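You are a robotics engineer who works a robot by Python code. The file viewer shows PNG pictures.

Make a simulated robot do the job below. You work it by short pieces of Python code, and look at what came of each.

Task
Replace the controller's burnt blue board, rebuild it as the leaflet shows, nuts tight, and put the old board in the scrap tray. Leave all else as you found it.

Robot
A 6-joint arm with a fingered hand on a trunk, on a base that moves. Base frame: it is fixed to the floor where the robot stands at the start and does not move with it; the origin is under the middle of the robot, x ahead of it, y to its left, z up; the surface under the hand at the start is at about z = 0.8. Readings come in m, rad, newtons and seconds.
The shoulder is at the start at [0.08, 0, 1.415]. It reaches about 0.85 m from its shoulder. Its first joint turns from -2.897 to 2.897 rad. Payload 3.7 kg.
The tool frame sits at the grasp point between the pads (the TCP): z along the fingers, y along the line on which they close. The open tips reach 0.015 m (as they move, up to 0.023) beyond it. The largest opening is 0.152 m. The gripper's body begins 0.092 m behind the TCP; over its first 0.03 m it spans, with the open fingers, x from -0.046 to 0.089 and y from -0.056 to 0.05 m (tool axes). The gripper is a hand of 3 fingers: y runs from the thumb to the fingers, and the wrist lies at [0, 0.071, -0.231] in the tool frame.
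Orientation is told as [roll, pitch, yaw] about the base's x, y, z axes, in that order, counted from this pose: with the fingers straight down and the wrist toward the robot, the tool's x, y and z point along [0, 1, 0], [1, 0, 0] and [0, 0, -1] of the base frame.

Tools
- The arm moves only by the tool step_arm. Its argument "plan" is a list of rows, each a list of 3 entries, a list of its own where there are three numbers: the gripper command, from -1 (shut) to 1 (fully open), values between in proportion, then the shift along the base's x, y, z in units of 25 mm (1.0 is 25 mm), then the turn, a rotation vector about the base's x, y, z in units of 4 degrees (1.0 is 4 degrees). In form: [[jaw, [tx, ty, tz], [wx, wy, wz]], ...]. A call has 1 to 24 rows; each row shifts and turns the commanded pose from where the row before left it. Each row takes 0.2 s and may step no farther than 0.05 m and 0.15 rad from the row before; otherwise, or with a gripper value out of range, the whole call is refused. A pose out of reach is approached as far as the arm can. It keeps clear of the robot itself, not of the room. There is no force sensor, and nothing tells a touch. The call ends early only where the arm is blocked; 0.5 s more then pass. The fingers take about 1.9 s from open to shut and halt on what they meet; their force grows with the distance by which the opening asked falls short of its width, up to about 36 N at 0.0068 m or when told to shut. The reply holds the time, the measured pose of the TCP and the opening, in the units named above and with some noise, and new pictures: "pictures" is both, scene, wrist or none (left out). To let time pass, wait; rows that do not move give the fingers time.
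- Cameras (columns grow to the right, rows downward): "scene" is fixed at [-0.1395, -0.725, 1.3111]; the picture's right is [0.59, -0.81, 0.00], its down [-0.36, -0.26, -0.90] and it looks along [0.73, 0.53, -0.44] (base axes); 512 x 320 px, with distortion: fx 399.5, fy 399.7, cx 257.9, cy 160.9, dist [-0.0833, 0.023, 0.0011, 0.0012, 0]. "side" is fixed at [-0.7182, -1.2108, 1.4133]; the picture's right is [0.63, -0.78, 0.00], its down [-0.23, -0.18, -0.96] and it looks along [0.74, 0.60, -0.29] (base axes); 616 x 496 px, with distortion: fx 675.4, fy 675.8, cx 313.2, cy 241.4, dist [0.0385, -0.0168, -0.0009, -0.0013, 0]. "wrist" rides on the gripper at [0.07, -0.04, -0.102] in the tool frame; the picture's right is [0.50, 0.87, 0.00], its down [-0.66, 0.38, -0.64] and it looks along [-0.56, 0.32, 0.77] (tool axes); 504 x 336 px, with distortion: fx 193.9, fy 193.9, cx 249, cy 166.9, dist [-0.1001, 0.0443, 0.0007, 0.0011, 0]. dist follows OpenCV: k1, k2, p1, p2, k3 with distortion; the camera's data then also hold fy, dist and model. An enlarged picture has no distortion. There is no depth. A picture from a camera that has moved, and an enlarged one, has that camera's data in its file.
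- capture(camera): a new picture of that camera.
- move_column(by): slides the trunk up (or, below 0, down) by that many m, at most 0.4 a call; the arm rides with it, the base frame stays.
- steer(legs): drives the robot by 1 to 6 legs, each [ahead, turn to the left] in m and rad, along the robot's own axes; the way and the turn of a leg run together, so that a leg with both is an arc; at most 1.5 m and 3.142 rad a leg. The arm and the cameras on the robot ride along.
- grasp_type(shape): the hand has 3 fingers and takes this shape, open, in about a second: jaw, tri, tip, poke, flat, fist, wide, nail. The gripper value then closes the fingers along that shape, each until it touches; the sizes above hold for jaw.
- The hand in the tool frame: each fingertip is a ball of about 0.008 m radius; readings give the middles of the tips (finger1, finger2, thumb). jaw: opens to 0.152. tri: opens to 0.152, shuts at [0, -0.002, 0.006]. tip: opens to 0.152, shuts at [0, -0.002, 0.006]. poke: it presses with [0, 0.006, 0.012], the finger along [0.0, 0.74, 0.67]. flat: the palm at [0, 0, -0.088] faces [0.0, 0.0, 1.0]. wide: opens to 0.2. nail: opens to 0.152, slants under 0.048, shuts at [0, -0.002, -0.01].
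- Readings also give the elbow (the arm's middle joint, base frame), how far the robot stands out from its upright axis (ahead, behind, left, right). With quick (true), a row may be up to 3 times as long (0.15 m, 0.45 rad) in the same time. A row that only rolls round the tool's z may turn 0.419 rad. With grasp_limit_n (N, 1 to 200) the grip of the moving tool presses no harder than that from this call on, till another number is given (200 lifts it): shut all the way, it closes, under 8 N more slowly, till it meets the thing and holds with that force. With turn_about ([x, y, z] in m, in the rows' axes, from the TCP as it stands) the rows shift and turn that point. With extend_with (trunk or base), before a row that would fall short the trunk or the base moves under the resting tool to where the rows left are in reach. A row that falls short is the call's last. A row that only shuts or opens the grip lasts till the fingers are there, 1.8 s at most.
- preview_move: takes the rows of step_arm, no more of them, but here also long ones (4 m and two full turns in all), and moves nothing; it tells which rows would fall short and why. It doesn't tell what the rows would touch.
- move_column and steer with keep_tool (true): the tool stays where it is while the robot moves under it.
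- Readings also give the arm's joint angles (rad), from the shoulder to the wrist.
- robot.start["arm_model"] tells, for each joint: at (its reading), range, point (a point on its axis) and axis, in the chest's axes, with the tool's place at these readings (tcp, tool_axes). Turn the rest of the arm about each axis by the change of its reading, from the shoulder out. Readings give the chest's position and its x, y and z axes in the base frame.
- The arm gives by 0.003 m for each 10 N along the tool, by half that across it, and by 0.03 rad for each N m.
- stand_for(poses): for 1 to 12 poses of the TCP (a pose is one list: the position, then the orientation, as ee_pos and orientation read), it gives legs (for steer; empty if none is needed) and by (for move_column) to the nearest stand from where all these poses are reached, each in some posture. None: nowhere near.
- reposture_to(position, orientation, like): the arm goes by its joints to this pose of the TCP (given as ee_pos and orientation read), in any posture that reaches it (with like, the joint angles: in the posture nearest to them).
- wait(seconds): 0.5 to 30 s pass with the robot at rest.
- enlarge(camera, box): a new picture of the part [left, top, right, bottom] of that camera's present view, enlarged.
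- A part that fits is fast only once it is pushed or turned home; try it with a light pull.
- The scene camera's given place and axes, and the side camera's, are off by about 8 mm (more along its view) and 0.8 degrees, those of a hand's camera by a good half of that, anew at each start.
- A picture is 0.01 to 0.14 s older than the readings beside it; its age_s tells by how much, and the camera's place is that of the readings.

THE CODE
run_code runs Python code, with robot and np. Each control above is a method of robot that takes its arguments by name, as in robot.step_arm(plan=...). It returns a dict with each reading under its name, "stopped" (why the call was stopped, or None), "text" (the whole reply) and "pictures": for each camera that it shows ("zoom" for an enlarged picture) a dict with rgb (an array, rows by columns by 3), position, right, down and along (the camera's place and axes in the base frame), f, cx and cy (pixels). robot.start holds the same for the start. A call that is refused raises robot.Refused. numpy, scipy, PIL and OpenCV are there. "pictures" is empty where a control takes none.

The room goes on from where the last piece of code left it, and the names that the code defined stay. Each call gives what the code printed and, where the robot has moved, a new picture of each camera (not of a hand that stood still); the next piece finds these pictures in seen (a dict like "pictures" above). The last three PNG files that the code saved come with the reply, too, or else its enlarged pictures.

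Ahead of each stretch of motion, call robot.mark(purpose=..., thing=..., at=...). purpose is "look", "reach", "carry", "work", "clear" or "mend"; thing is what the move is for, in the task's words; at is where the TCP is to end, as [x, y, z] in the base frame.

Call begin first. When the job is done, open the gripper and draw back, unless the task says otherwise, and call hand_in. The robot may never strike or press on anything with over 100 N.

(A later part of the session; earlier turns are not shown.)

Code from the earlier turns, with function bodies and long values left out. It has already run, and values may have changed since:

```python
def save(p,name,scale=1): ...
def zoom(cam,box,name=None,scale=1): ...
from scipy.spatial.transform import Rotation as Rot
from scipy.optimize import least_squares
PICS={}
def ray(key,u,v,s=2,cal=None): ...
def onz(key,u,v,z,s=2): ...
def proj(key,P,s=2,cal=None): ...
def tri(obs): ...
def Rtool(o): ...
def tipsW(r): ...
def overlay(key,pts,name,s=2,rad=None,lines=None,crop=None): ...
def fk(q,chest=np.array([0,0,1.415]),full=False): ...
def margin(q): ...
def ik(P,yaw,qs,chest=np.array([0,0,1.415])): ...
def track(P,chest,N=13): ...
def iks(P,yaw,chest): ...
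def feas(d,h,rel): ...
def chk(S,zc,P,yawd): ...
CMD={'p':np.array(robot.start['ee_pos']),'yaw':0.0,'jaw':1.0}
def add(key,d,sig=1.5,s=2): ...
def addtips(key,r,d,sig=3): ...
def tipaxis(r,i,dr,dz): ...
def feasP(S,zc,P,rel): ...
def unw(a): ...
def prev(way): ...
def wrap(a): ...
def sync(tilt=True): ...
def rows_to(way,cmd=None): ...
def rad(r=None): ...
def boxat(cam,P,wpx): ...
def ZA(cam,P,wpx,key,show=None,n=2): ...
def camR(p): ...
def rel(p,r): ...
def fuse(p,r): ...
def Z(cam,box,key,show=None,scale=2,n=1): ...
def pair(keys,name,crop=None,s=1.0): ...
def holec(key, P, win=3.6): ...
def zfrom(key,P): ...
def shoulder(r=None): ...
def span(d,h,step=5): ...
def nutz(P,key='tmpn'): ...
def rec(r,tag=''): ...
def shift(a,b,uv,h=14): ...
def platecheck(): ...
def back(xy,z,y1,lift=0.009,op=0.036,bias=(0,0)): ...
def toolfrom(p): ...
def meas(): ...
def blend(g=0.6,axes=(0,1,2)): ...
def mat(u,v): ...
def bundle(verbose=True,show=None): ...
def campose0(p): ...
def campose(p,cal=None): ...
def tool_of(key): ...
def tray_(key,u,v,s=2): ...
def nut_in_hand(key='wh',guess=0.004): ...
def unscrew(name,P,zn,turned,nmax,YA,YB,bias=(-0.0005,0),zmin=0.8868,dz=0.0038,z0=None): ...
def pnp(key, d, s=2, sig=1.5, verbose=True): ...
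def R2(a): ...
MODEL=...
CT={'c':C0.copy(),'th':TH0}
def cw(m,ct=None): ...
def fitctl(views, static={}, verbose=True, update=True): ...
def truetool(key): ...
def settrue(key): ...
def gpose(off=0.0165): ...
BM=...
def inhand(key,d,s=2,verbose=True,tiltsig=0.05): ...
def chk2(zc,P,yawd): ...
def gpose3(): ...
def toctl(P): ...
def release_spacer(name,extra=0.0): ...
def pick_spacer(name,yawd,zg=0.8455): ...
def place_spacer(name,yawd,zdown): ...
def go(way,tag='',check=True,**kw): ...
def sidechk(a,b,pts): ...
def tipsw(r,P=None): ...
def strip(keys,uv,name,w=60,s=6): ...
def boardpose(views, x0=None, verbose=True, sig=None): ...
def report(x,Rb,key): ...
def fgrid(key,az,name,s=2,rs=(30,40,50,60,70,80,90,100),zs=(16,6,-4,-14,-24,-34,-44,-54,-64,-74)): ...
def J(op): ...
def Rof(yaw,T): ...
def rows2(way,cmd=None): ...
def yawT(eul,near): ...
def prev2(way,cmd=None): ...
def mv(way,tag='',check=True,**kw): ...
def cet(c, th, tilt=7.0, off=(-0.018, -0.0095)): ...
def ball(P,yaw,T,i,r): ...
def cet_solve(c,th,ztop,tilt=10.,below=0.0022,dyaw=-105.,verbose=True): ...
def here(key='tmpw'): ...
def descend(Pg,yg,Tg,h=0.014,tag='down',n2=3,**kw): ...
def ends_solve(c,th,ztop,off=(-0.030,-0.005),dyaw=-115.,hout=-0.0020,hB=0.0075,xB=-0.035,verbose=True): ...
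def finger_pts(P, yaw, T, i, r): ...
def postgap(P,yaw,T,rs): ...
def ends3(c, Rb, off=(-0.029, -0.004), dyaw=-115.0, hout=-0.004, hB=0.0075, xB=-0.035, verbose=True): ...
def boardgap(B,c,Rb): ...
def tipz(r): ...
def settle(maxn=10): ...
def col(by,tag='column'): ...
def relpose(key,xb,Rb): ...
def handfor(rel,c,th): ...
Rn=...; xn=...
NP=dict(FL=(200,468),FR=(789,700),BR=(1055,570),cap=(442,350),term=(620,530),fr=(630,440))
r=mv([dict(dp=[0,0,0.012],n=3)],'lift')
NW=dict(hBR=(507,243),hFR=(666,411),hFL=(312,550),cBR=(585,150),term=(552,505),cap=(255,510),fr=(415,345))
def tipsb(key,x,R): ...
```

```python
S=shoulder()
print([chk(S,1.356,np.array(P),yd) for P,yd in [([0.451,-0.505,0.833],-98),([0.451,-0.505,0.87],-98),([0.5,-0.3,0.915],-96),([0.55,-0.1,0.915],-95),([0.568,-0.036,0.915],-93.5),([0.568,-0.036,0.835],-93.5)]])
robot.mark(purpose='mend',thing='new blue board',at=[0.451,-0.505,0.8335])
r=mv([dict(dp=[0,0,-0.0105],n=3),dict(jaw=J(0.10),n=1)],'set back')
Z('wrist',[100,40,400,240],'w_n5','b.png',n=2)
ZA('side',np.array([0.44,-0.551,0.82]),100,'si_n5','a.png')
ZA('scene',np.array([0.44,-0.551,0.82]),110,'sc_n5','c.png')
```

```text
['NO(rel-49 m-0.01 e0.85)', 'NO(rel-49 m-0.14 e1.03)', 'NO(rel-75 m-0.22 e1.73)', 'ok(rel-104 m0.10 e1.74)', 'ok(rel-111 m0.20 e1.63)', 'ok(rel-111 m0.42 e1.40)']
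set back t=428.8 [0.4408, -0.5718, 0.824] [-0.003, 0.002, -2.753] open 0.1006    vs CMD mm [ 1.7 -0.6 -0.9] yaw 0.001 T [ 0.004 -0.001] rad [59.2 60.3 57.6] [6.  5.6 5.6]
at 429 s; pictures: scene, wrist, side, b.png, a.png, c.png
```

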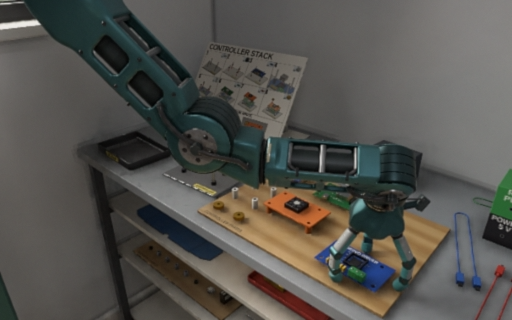

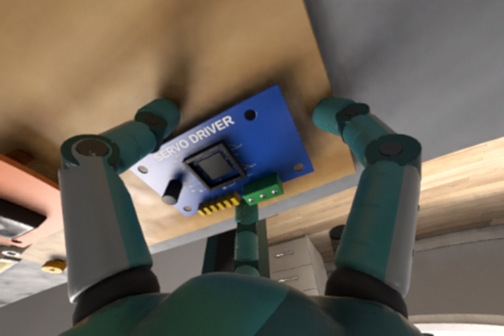

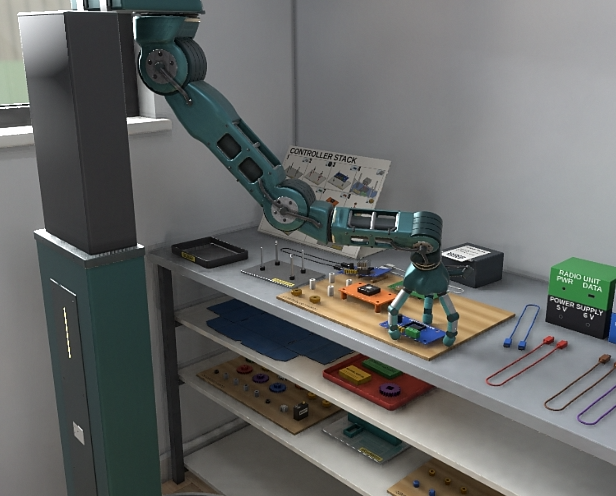

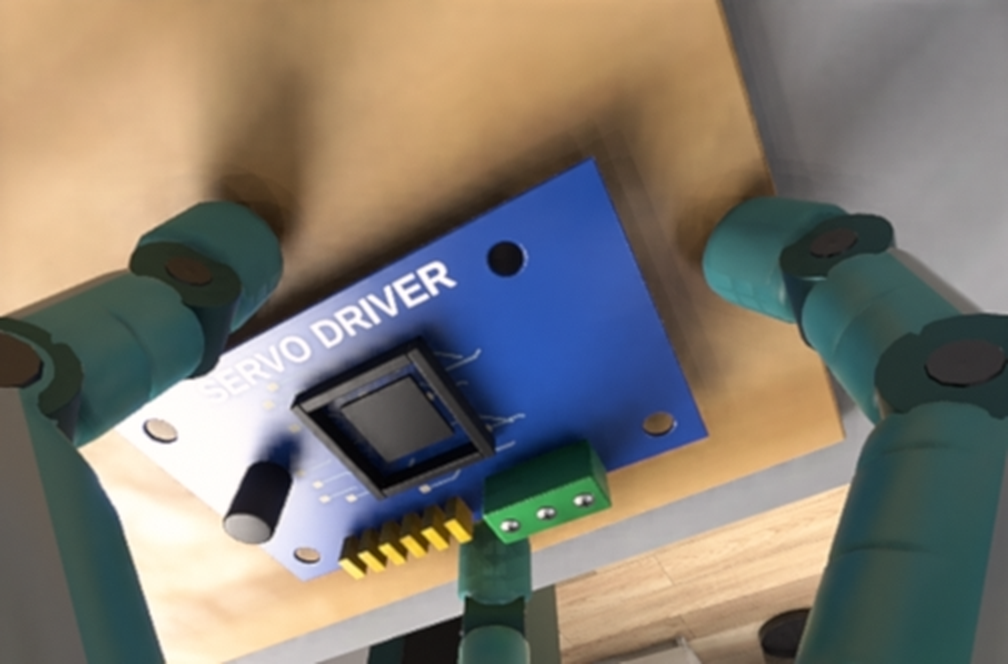

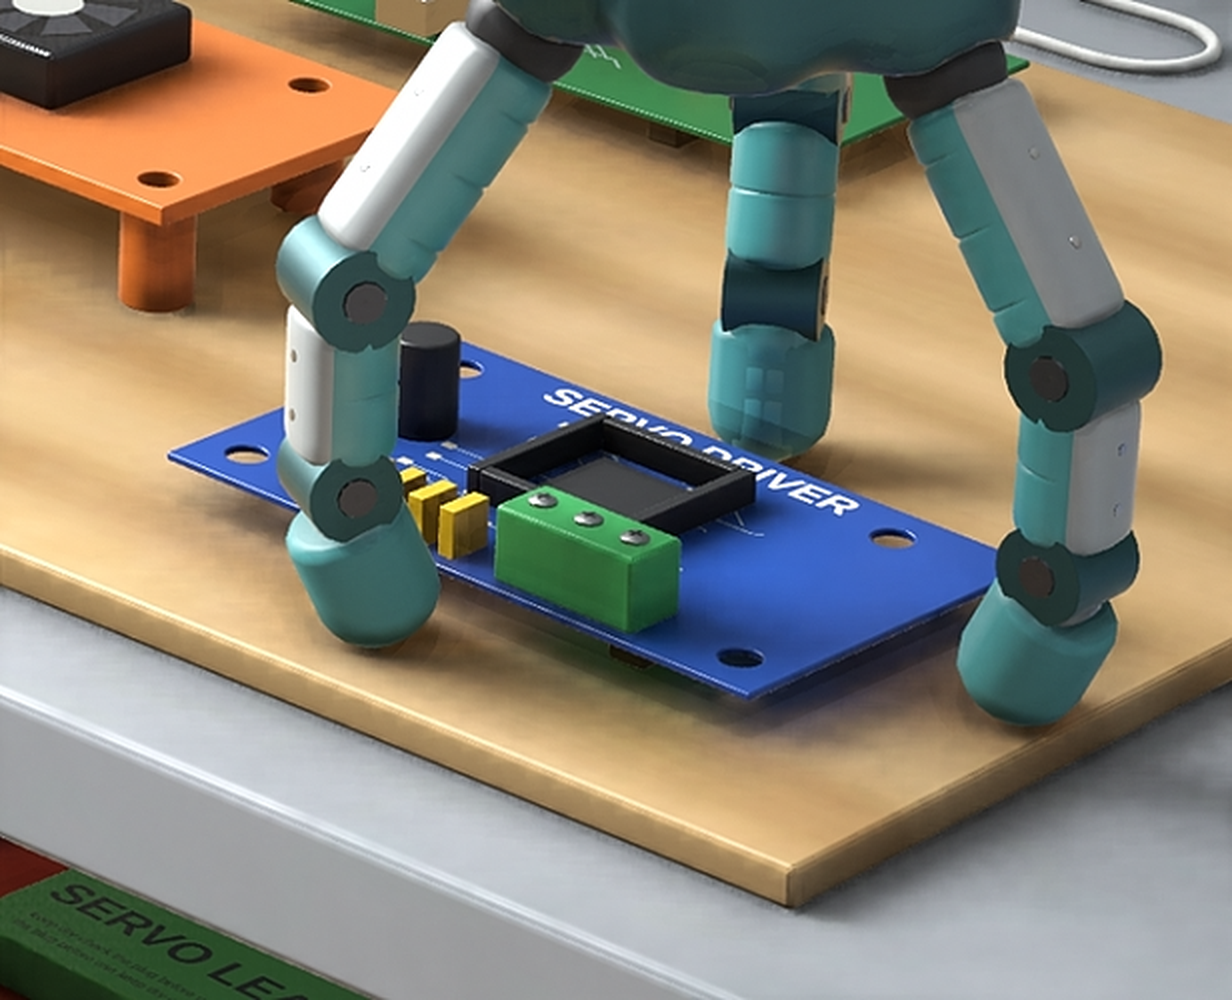

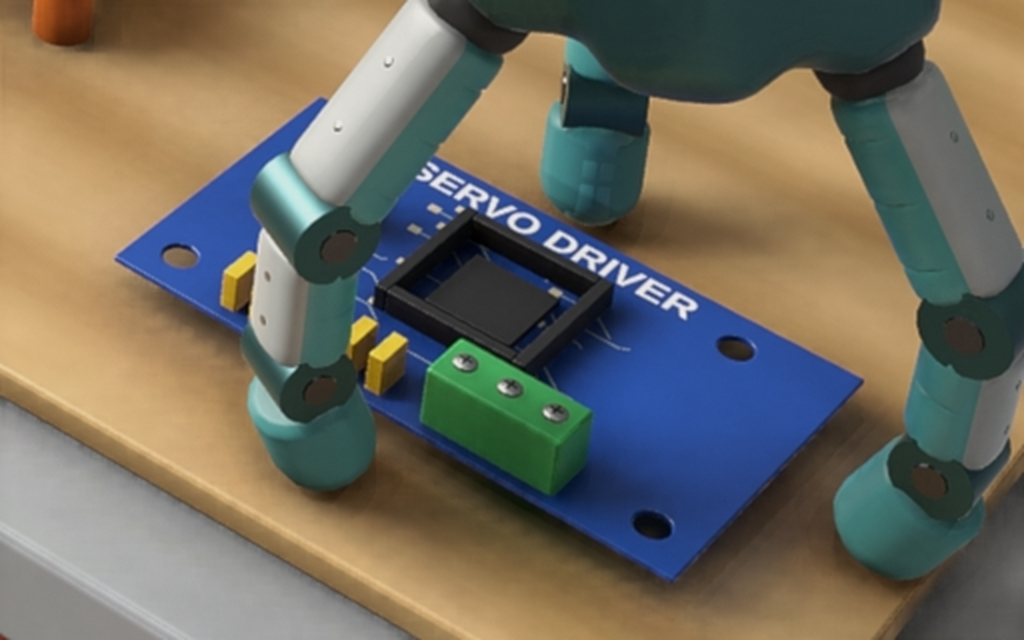

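```python
xn0,Rn0=xn.copy(),Rn.copy()
xn,Rn=boardpose({'si_n5':dict(cFL=(168,455),cFR=(748,693),hFL=(246,455),hFR=(741,658),hBR=(892,538)),'sc_n5':dict(cFL=(115,258),cFR=(672,577),cBR=(863,381),cBL=(321,98),hFL=(181,256),hFR=(651,525),hBR=(736,349))},x0=xn)
xw,Rw=boardpose({'w_n5':dict(hBR=(508,258),hFR=(659,424),hFL=(306,554),hBL=(160,430),cBR=(593,157),cFR=(707,435),cFL=(303,581))},x0=xn)
def inb(key,uv,x,R):
    o,d=ray(key,*uv); return R.T@(o-x[:3]),R.T@d
def trib(obs):
    A=np.zeros((3,3));b=np.zeros(3); rs=[inb(*o) for o in obs]
    for o,d in rs: M=np.eye(3)-np.outer(d,d);A+=M;b+=M@o
    P=np.linalg.solve(A,b); return (P*1e3).round(1),[round(np.linalg.norm(np.cross(P-o,d))*1e3,2) for o,d in rs]
print('cap top',trib([('si_n0',(442,348),xn0,Rn0),('sc_n0',(341,164),xn0,Rn0),('w_n5',(248,518),xw,Rw)]))
for nm,obs in dict(frFL=[('si_n0',(492,480),xn0,Rn0),('sc_n0',(397,302),xn0,Rn0),('w_n5',(381,502),xw,Rw)],frBL=[('si_n0',(622,425),xn0,Rn0),('sc_n0',(485,219),xn0,Rn0),('w_n5',(291,406),xw,Rw)],frBR=[('si_n0',(780,481),xn0,Rn0),('sc_n0',(635,291),xn0,Rn0),('w_n5',(421,345),xw,Rw)]).items(): print(nm,trib(obs))
for zc in (1.39,1.41,1.43,1.45):
    print(zc,[chk(S,zc,np.array(P),yd) for P,yd in [([0.45,-0.504,0.833],-99),([0.45,-0.504,0.87],-99),([0.53,-0.42,0.885],-98),([0.57,-0.3,0.90],-96),([0.575,-0.15,0.915],-95),([0.568,-0.036,0.915],-93.5),([0.568,-0.036,0.835],-93.5)]])
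```

```text
centre [ 0.4408 -0.5458  0.8169] rpy deg [-0.23 -0.1  -9.95] rms 0.7 sd [0.34 0.16 0.25 0.11 0.19 0.11]
centre [ 0.4422 -0.5458  0.8181] rpy deg [ 0.27  0.25 -9.91] rms 0.7 sd [0.24 0.19 0.42 0.3  0.45 0.16]
cap top (array([ 4. , 42.6, 16.4]), [np.float64(0.73), np.float64(0.29), np.float64(0.99)])
frFL (array([-14.2,  16.9,   6.1]), [np.float64(0.32), np.float64(0.19), np.float64(0.18)])
frBL (array([21.4, 17.1,  5.5]), [np.float64(0.44), np.float64(0.37), np.float64(0.13)])
frBR (array([ 21.3, -17.6,   5.9]), [np.float64(0.05), np.float64(0.66), np.float64(0.63)])
1.39 ['ok(rel-50 m0.15 e0.64)', 'NO(rel-50 m-0.02 e0.89)', 'NO(rel-64 m0.02 e1.02)', 'ok(rel-78 m0.05 e1.29)', 'ok(rel-97 m0.15 e1.53)', 'ok(rel-111 m0.29 e1.55)', 'ok(rel-111 m0.52 e1.27)']
1.41 ['ok(rel-50 m0.32 e0.36)', 'ok(rel-50 m0.06 e0.77)', 'ok(rel-64 m0.09 e0.93)', 'ok(rel-78 m0.10 e1.22)', 'ok(rel-97 m0.20 e1.47)', 'ok(rel-111 m0.35 e1.49)', 'ok(rel-111 m0.58 e1.18)']
1.43 ['NO(rel-50 m0.20 e0.24)', 'ok(rel-50 m0.17 e0.61)', 'ok(rel-64 m0.17 e0.82)', 'ok(rel-78 m0.16 e1.14)', 'ok(rel-97 m0.25 e1.40)', 'ok(rel-111 m0.40 e1.42)', 'ok(rel-111 m0.65 e1.08)']
1.45 ['NO(rel-50 m0.20 e0.24)', 'ok(rel-50 m0.20 e0.24)', 'ok(rel-64 m0.26 e0.67)', 'ok(rel-78 m0.23 e1.05)', 'ok(rel-97 m0.31 e1.33)', 'ok(rel-111 m0.46 e1.35)', 'ok(rel-111 m0.72 e0.97)']
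at 429 s; pictures: none, as the robot has not moved
```

```python
CAP=np.array([0.004,0.0425])
thn=xn[5]; Pg=np.r_[np.array([0.4415,-0.5458])+R2(thn)@CAP,0.8345]; yg=thn-np.pi/2; print(Pg,np.degrees(yg))
robot.mark(purpose='reach',thing='new blue board',at=Pg.tolist())
r=col(0.05)
r=mv([dict(p=[Pg[0],Pg[1],0.864],yaw=yg,jaw=J(0.023),ease=True),dict(z=0.856,n=2)],'over cap',grasp_limit_n=10)
P,y,T=here(); e=P-CMD['p']; print('err',(e*1e3).round(1),y-yg,T)
Z('wrist',[100,40,400,240],'w_n6','b.png',n=2)
ZA('side',np.array([0.44,-0.53,0.83]),100,'si_n6','a.png')
```

```text
[ 0.4528 -0.5046  0.8345] -99.94586175155348
column t=430.0 [0.4407, -0.5714, 0.8722] [-0.001, 0.002, -2.753] open 0.1012    vs CMD mm [ 1.6 -0.2 -2.7] chest 1.4069 rad [59.2 58.6 57.6] [6.  5.9 5.6]
over cap t=432.7 [0.4534, -0.505, 0.8553] [0.003, 0.002, -1.747] open 0.0222    vs CMD mm [ 0.6 -0.4 -0.7] yaw -0.003 T [ 0.001 -0.003] rad [19.1 19.3 19. ] [5.7 5.9 5.4]
err [-0.2  0.2 -1. ] -0.003295314273795036 [ 0.0011 -0.003 ]
at 433 s; pictures: scene, wrist, side, b.png, a.png
```

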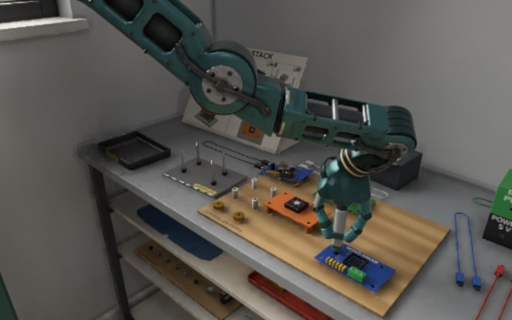

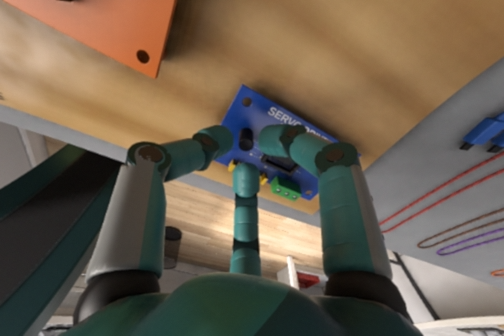

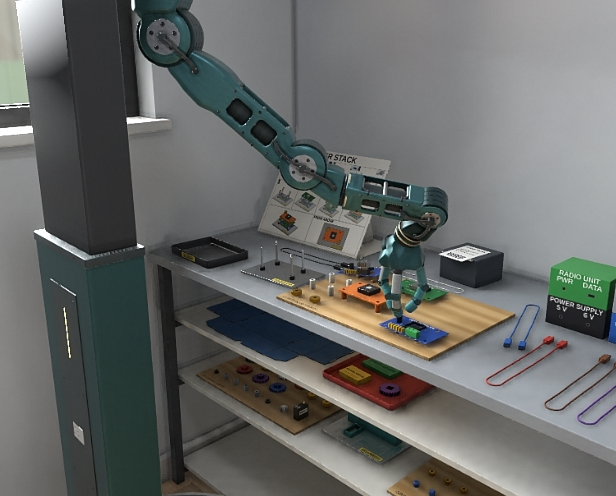

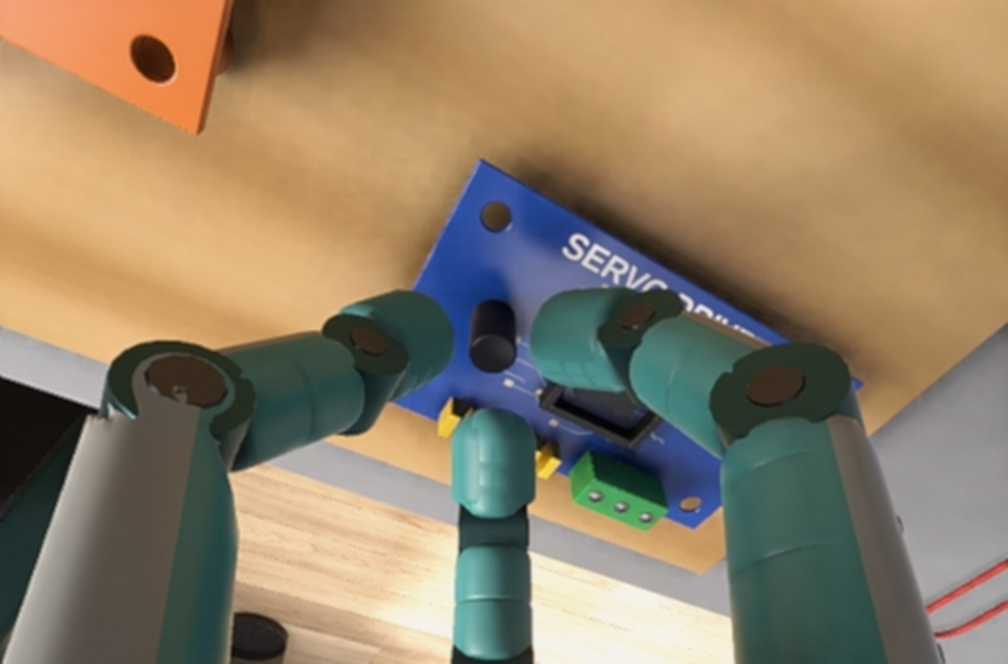

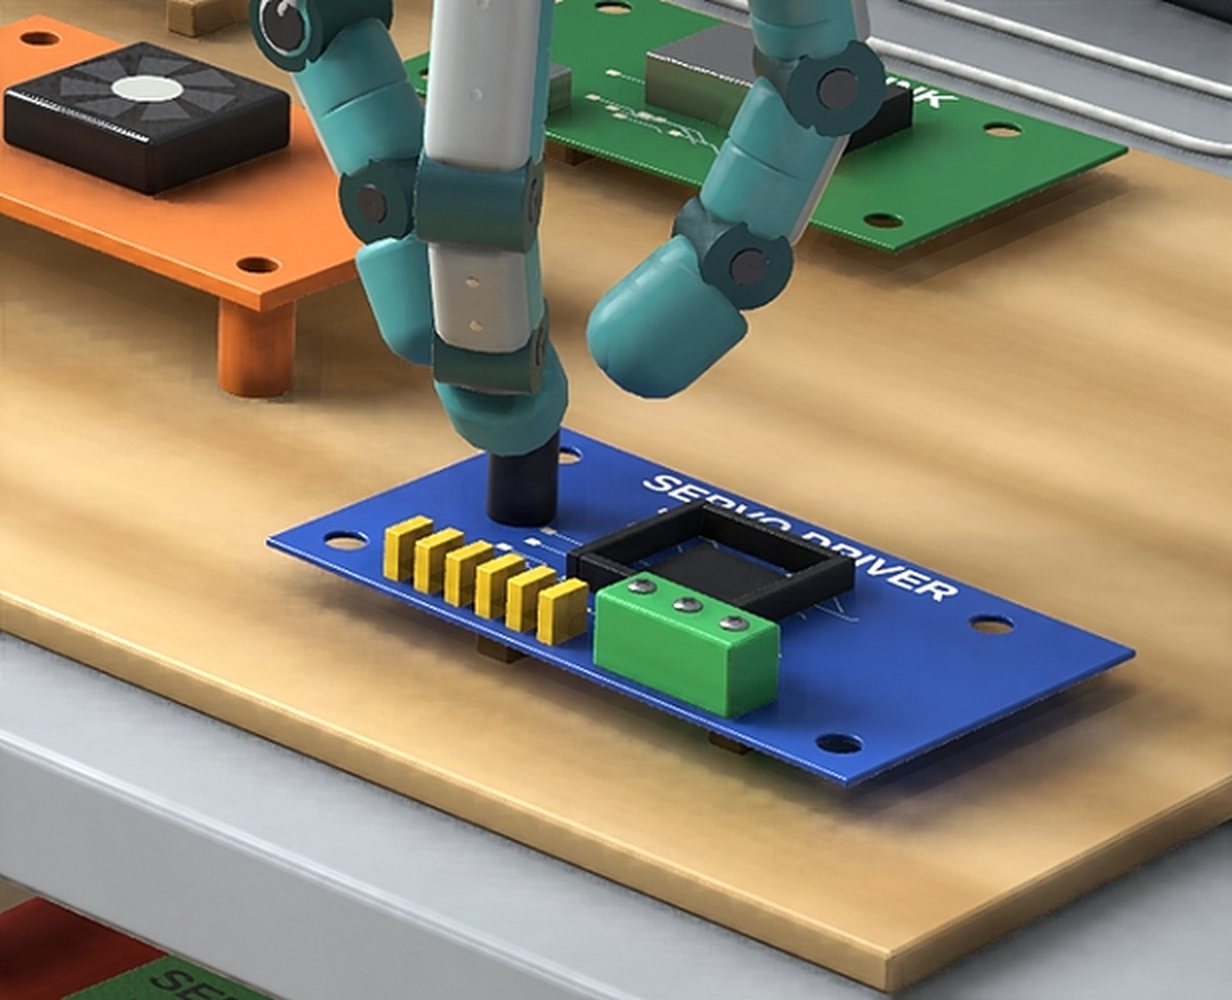

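```python
CAPT=(0.004,0.0425,0.0167)
wv={'cBL':(481,159),'hBL':(496,216),'hFR':(690,505),'cFR':(694,529),'cBR':(862,383),CAPT:(494,353)}
xw,Rw=boardpose({'w_n6':wv},x0=xn)
def boardflat(views,x0,sig=None):
    def e(x):
        out=[]
        for k,d in views.items():
            X=np.array([BM[n] if isinstance(n,str) else n for n in d]); uv=np.array(list(d.values()),float)
            Y=x[:3]+X@Rot.from_rotvec([0,0,x[3]]).as_matrix().T; out.append((np.array([proj(k,y,2) for y in Y])-uv).ravel())
        return np.concatenate(out)
    r=least_squares(e,np.r_[x0[:3],x0[5]],x_scale=1e-3); print('flat',r.x[:3].round(4),'yaw %.2f rms %.1f'%(np.degrees(r.x[3]),np.sqrt((r.fun**2).mean()))); return np.r_[r.x[:3],0,0,r.x[3]]
xf=boardflat({'w_n6':wv},xn); P,E=truetool('w_n6')
d=np.r_[xf[:2]+R2(xf[5])@CAP,xf[2]]-P; print('cap base from TCP',d*1e3)
```

```text
centre [ 0.4422 -0.5441  0.8208] rpy deg [  2.22   1.   -10.4 ] rms 0.6 sd [0.45 0.34 0.92 0.54 0.56 0.2 ]
flat [ 0.4408 -0.545   0.8177] yaw -9.93 rms 1.9
cap base from TCP [ -0.5118   0.6127 -37.3709]
at 433 s; pictures: none, as the robot has not moved
```

```python
Th=-0.04*np.array([np.cos(thn),np.sin(thn)])
r=mv([dict(dp=[-0.0005,0.0008,-0.0198],T=Th,n=4)],'down')
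Z('wrist',[100,40,400,240],'w_n7','b.png',n=2); print(truetool('w_n7'))
ZA('side',np.array([0.44,-0.53,0.83]),100,'si_n7','a.png')
NP=dict(FL=(280,540),FR=(846,778),BR=(1125,652),term=(688,605))
sidechk('si_n6','si_n7',NP)
```

```text
down t=434.1 [0.4523, -0.5043, 0.833] [-0.002, -0.038, -1.746] open 0.0231    vs CMD mm [ 0.  -0.5 -3.2] yaw -0.002 T [0.002 0.002] rad [19.1 19.9 19. ] [5.7 6.  5.4]
(array([ 0.4516, -0.5039,  0.8338]), array([-0.0036, -0.0384, -1.7445]))
{'FL': [-0.48, 0.37, 0.95], 'FR': [-0.06, -0.92, 0.98], 'BR': [-0.01, -0.91, 0.99], 'term': [0.7, -0.18, 0.94]}
at 434 s; pictures: scene, wrist, side, b.png, a.png
```

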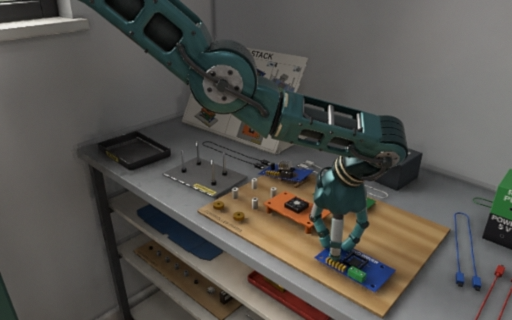

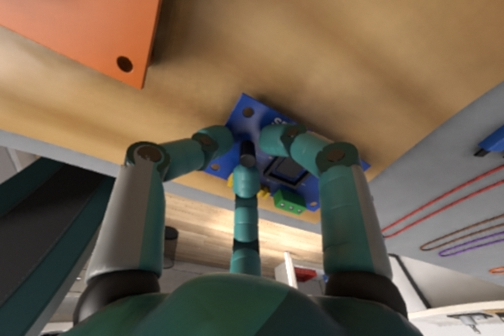

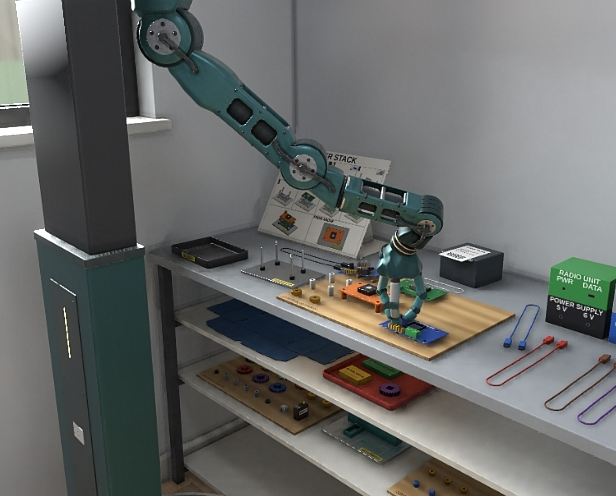

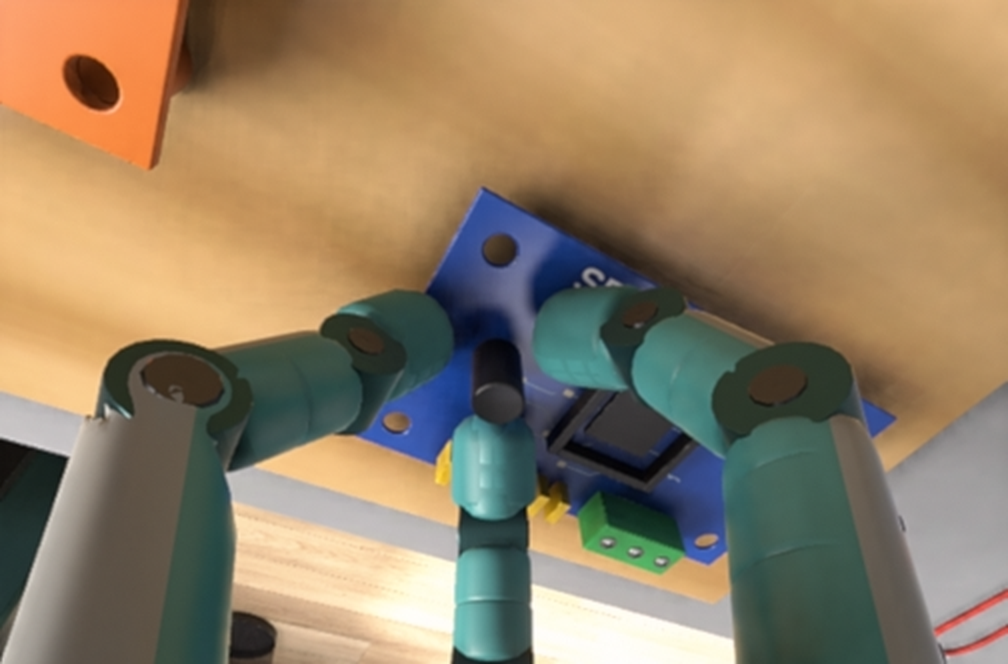

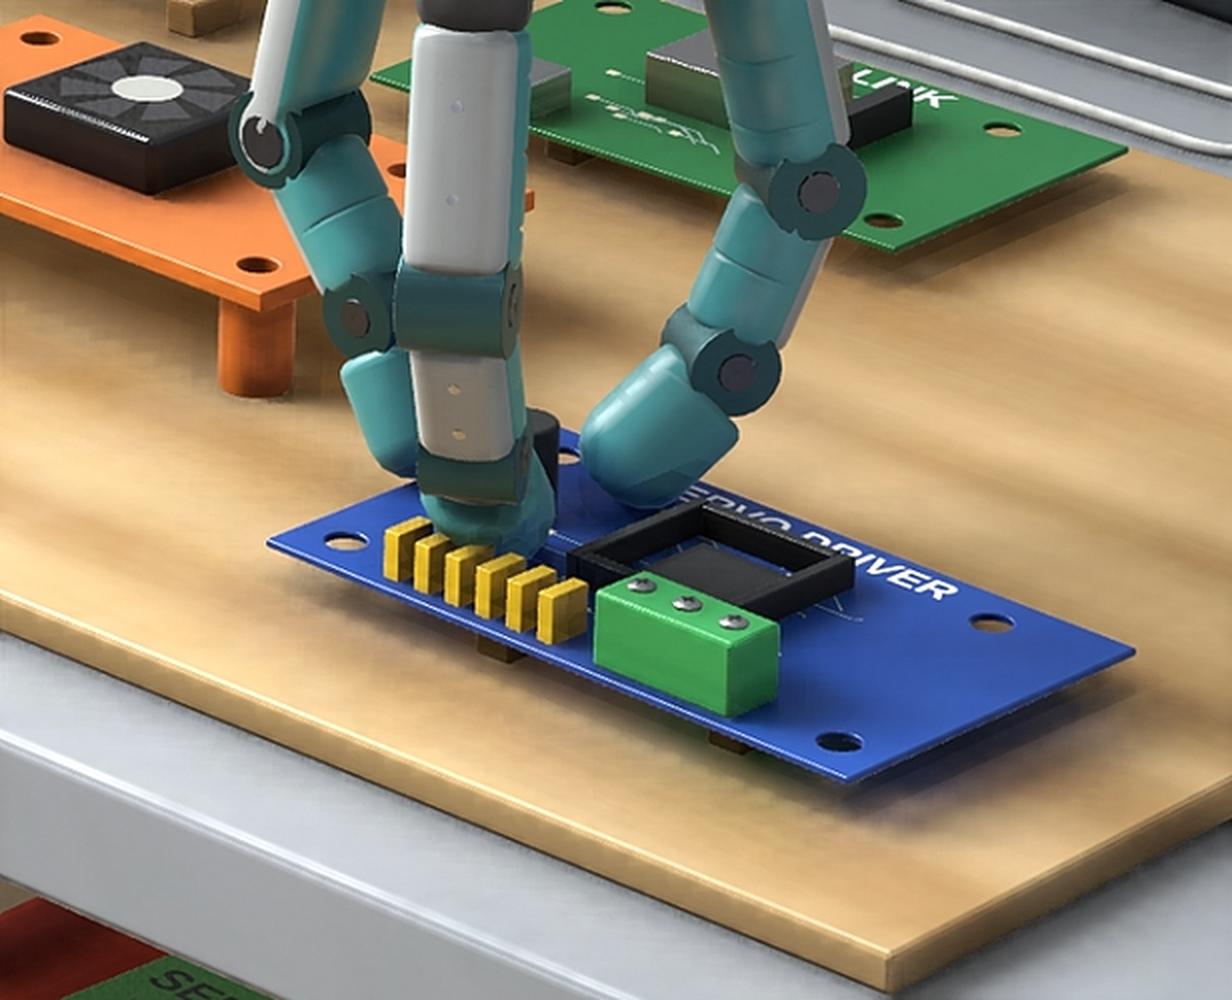

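```python
r=mv([dict(jaw=-1.0,n=1),dict(n=3)],'close',grasp_limit_n=9); print(r['fingertips'])
Z('wrist',[100,40,400,240],'w_n8',show=False,n=1)
ZA('side',np.array([0.44,-0.53,0.83]),100,'si_n8','c.png',n=1); sidechk('si_n6','si_n8',NP)
robot.mark(purpose='carry',thing='new blue board',at=[0.568,-0.036,0.836])
r=col(0.009); print(r['fingertips'])
Z('wrist',[100,40,400,240],'w_n9','b.png',n=2)
ZA('side',np.array([0.44,-0.53,0.83]),100,'si_n9','a.png')
```

```text
close t=435.8 [0.4525, -0.5044, 0.8329] [-0.002, -0.04, -1.746] open 0.0093    vs CMD mm [ 0.2 -0.6 -3.3] yaw -0.002 T [0.    0.002] rad [13.1 13.  11.1] [5.9 5.2 5.1]
[[0.0117, 0.0059, 0.0059], [-0.0115, 0.006, 0.0052], [-0.0003, -0.0111, 0.0051]]
{'FL': [0.79, -3.12, 0.96], 'FR': [-2.44, -0.0, 0.97], 'BR': [-0.84, 0.58, 0.98], 'term': [-1.18, -1.02, 0.98]}
column t=436.5 [0.4518, -0.5029, 0.843] [-0.002, -0.04, -1.746] open 0.0094    vs CMD mm [-0.5  0.9 -2.2] chest 1.4147 rad [13.1 13.  11.1] [5.9 5.2 5.1]
[[0.0117, 0.0059, 0.0059], [-0.0115, 0.006, 0.0052], [-0.0003, -0.0111, 0.0051]]
at 437 s; pictures: scene, wrist, side, c.png, b.png, a.png
```

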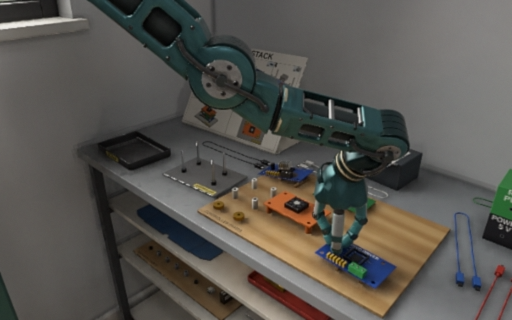

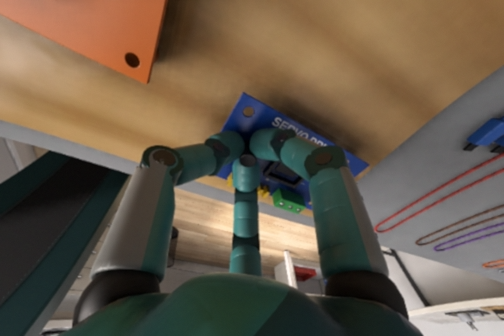

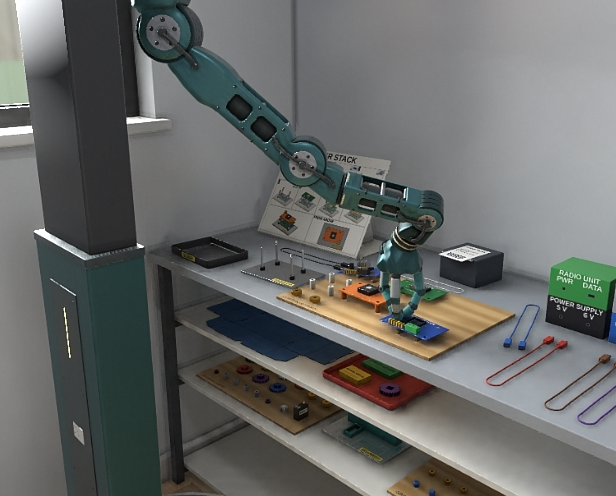

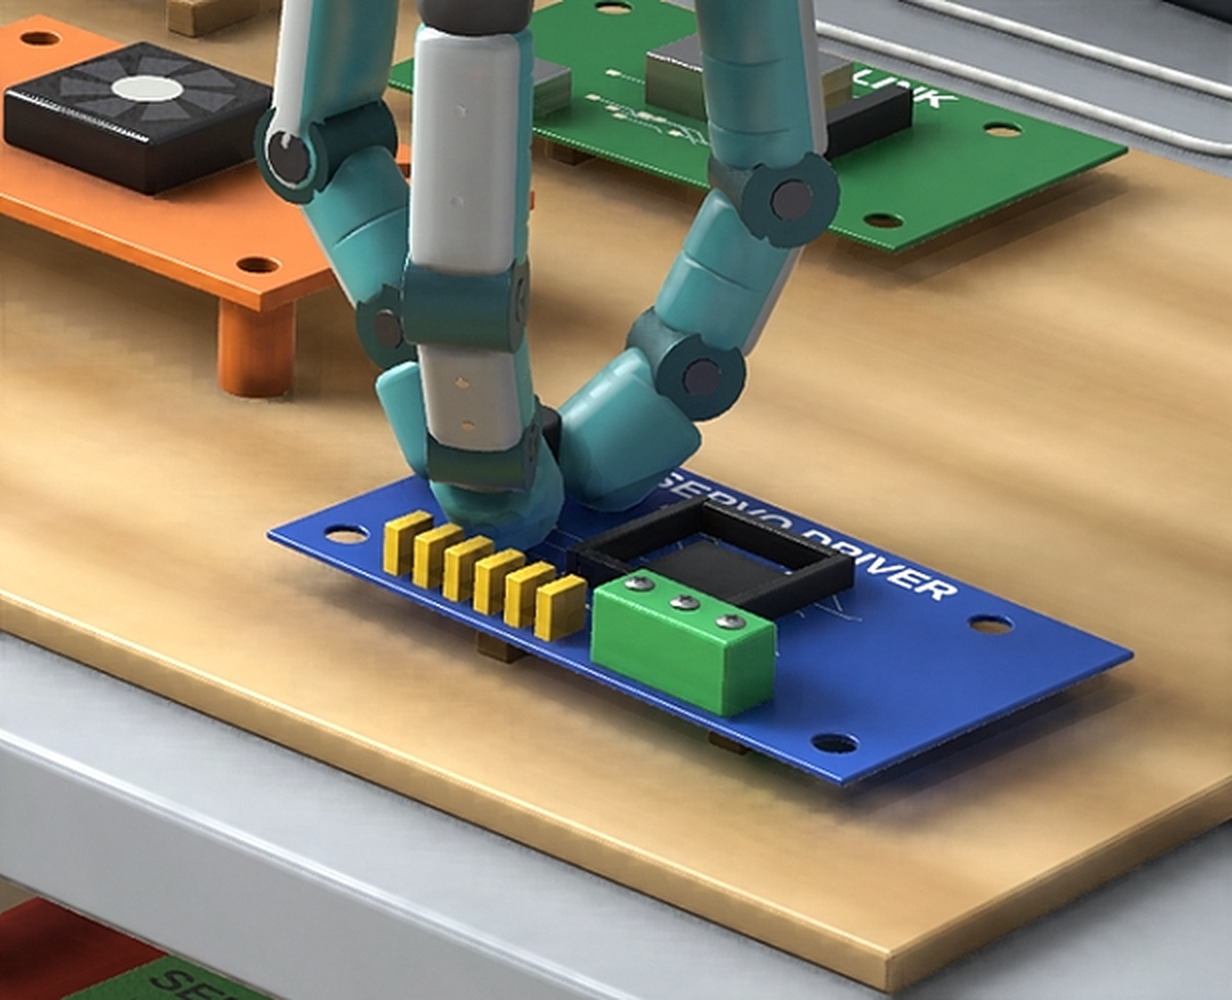

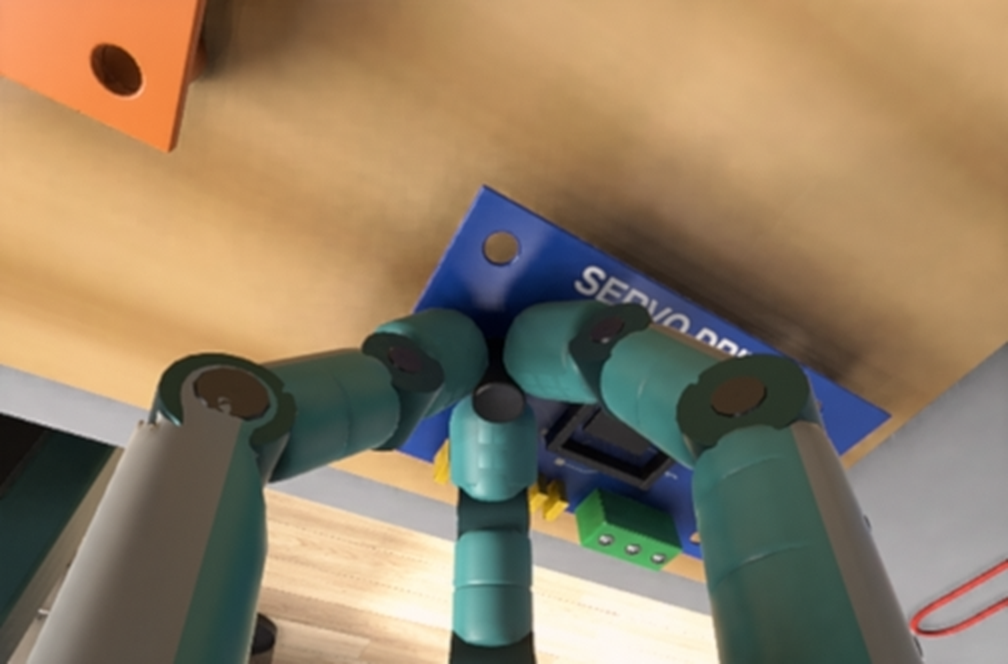

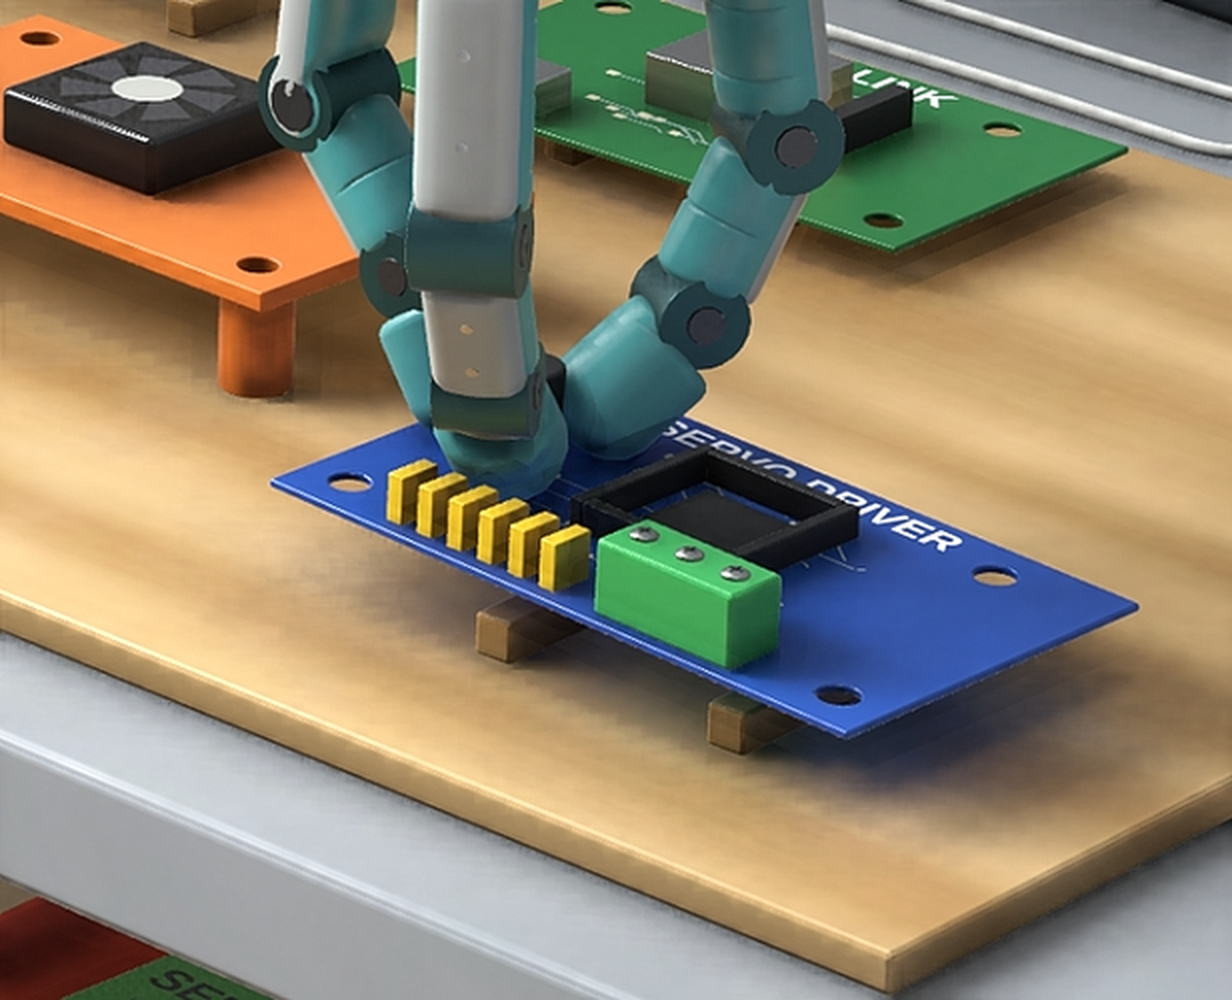

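```python
print(MODEL, CT)
Z('side',[235,222,338,305],'si_p0','a.png',n=2)
ZA('scene',np.r_[CT['c'],0.835],100,'sc_p0','b.png')
sidechk('si_s0','si_p0',dict(plFL=(72,596),plFR=(675,793),plBR=(1078,641)))
```

```text
{'plFL': array([-0.0692,  0.0947,  0.8075]), 'plFR': array([-0.0691, -0.0945,  0.8075]), 'plBR': array([ 0.0593, -0.095 ,  0.8073]), 'plBL': array([0.059 , 0.0946, 0.8074]), 'pFL': array([-0.028 ,  0.055 ,  0.8718]), 'pFR': array([-0.028 , -0.055 ,  0.8776]), 'pBR': array([ 0.028 , -0.042 ,  0.8718]), 'pBL': array([0.028 , 0.055 , 0.8776]), 'lab1': array([-0.0525, -0.0888,  0.8084]), 'lab2': array([-0.0665, -0.0876,  0.8082])} {'c': array([ 0.5616, -0.0768]), 'th': np.float64(-0.06136183619661026)}
{'plFL': [0.93, 0.01, 0.85], 'plFR': [2.58, -0.25, 0.87], 'plBR': [1.26, -0.6, 0.99]}
at 437 s; pictures: a.png, b.png
```

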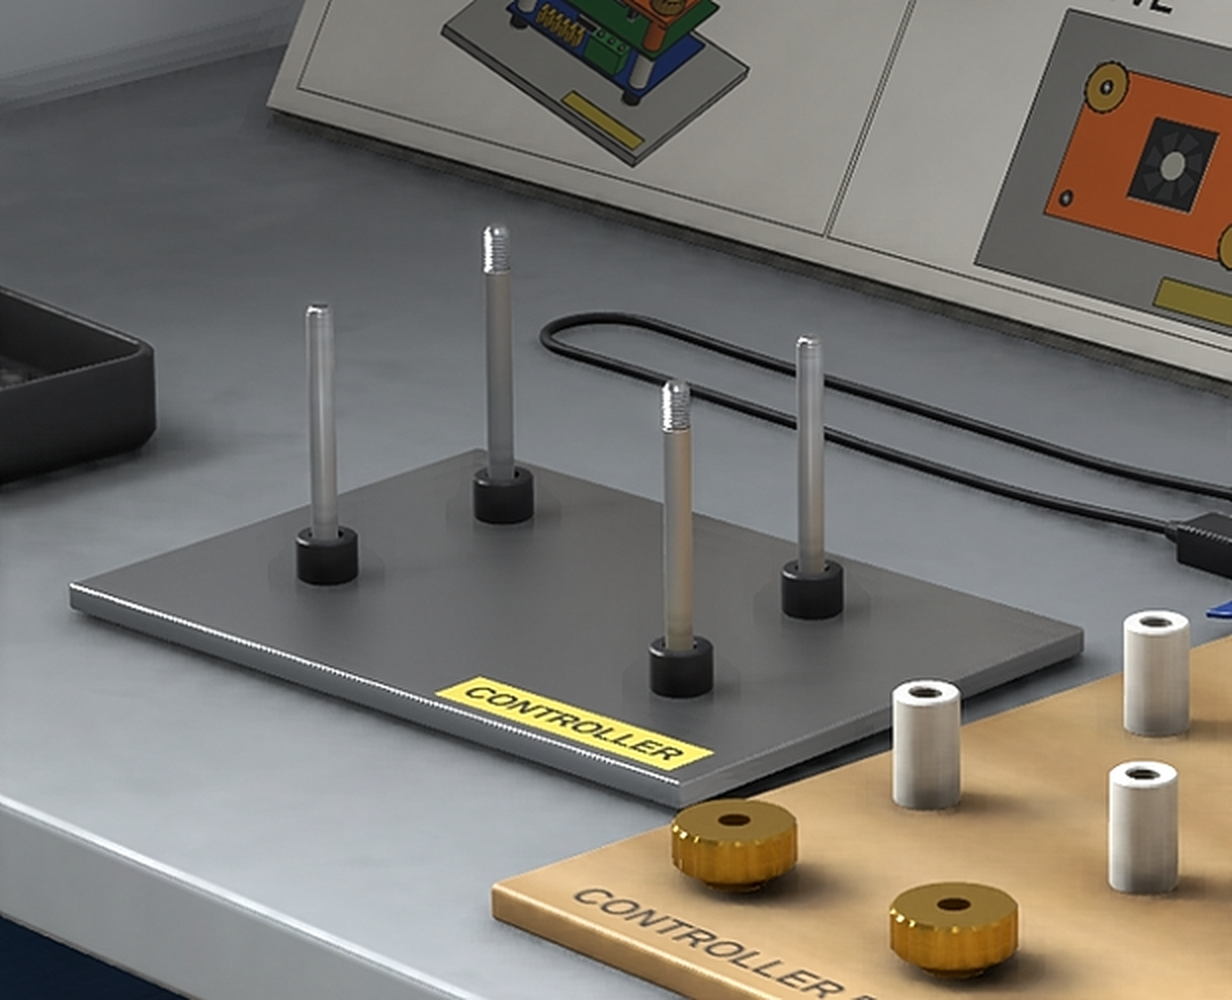

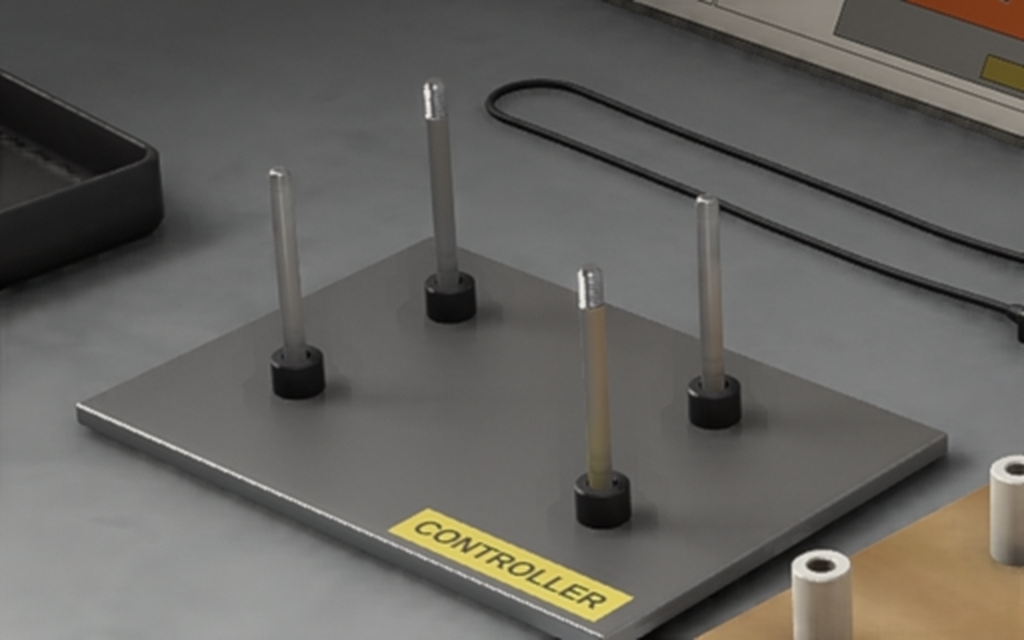

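```python
CT0={'c':CT['c'].copy(),'th':CT['th']}
def ctl_from_shift(key):
    uv=dict(plFL=(72,596),plFR=(675,793),plBR=(1078,641)); sh={n:np.array(shift(PICS['si_s0']['rgb'],PICS[key]['rgb'],q))[:2] for n,q in uv.items()}
    def e(v):
        ct={'c':CT0['c']+v[:2],'th':CT0['th']+v[2]}
        return np.concatenate([(proj('si_s0',cw(n,ct),2)-proj('si_s0',cw(n,CT0),2))/2-sh[n] for n in uv])
    s=least_squares(e,np.zeros(3),x_scale=1e-3); print('shift mm',(s.x[:2]*1e3).round(2),'deg %.2f'%np.degrees(s.x[2]),'res',s.fun.round(2))
    CT.update(c=CT0['c']+s.x[:2],th=CT0['th']+s.x[2])
ctl_from_shift('si_p0'); print(CT)
fitctl({'si_p0':dict(pFL=(316,308),pFR=(675,384),pBL=(495,229),pBR=(808,339)),'sc_p0':dict(pFL=(279,171),pFR=(589,269),pBL=(433,83),pBR=(707,199))},update=False)
Pc=np.r_[CT['c']+R2(CT['th'])@CAP,0.913]; yc=CMD['yaw']+(CT['th']-np.radians(-10.2)); print(Pc,np.degrees(yc))
Tc=R2(CT['th']-thn)@CMD['T']*1.15
r=col(0.035)
r=mv([dict(p=[0.465,-0.493,0.883],n=1),dict(p=[0.535,-0.41,0.893],n=4,dyaw=0.03),dict(p=[0.570,-0.29,0.906],n=4,dyaw=0.03),dict(p=[0.572,-0.08,0.915],n=6,yaw=yc,T=Tc),dict(p=Pc+[0,-0.012,0.001],n=1),dict(p=Pc,n=1)],'carry')
P,y,T=here(); print('err',((P-CMD['p'])*1e3).round(1),y-yc,T-Tc)
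Z('wrist',[100,40,400,240],'w_p1','b.png',n=2)
Z('side',[245,215,330,280],'si_p1','a.png',n=2)
ZA('scene',np.r_[CT['c'],0.875],86,'sc_p1','c.png')
```

```text
shift mm [ 0.56 -0.2 ] deg 0.27 res [ 0.02  0.16 -0.07 -0.11  0.06 -0.03]
{'c': array([ 0.5622, -0.077 ]), 'th': np.float64(-0.05672383923825107)}
si_p0 [[1.5, 0.1], [-0.3, -0.3], [-0.3, -0.7], [0.2, -1.3]]
sc_p0 [[-0.5, 1.8], [0.1, -0.2], [0.7, 0.7], [-1.4, 0.0]]
centre [ 0.5613 -0.0778] th deg -3.10 moved mm [-0.9 -0.8]
[ 0.5686 -0.0348  0.913 ] -92.99589833768384
column t=437.6 [0.453, -0.5029, 0.879] [-0.002, -0.038, -1.746] open 0.0094    vs CMD mm [ 0.7  0.9 -1.2] chest 1.4517 rad [13.1 13.  11.1] [5.9 5.2 5.1]
carry t=441.4 [0.5703, -0.035, 0.9102] [0.006, -0.047, -1.624] open 0.0094    vs CMD mm [ 1.7 -0.2 -2.8] yaw -0.001 T [-0.001 -0.006] rad [13.1 13.  11.1] [5.9 5.2 5.1]
err [ 0.8  0.5 -3.2] -0.0010598805573582837 [-0.0019 -0.005 ]
at 441 s; pictures: scene, wrist, side, b.png, a.png, c.png
```

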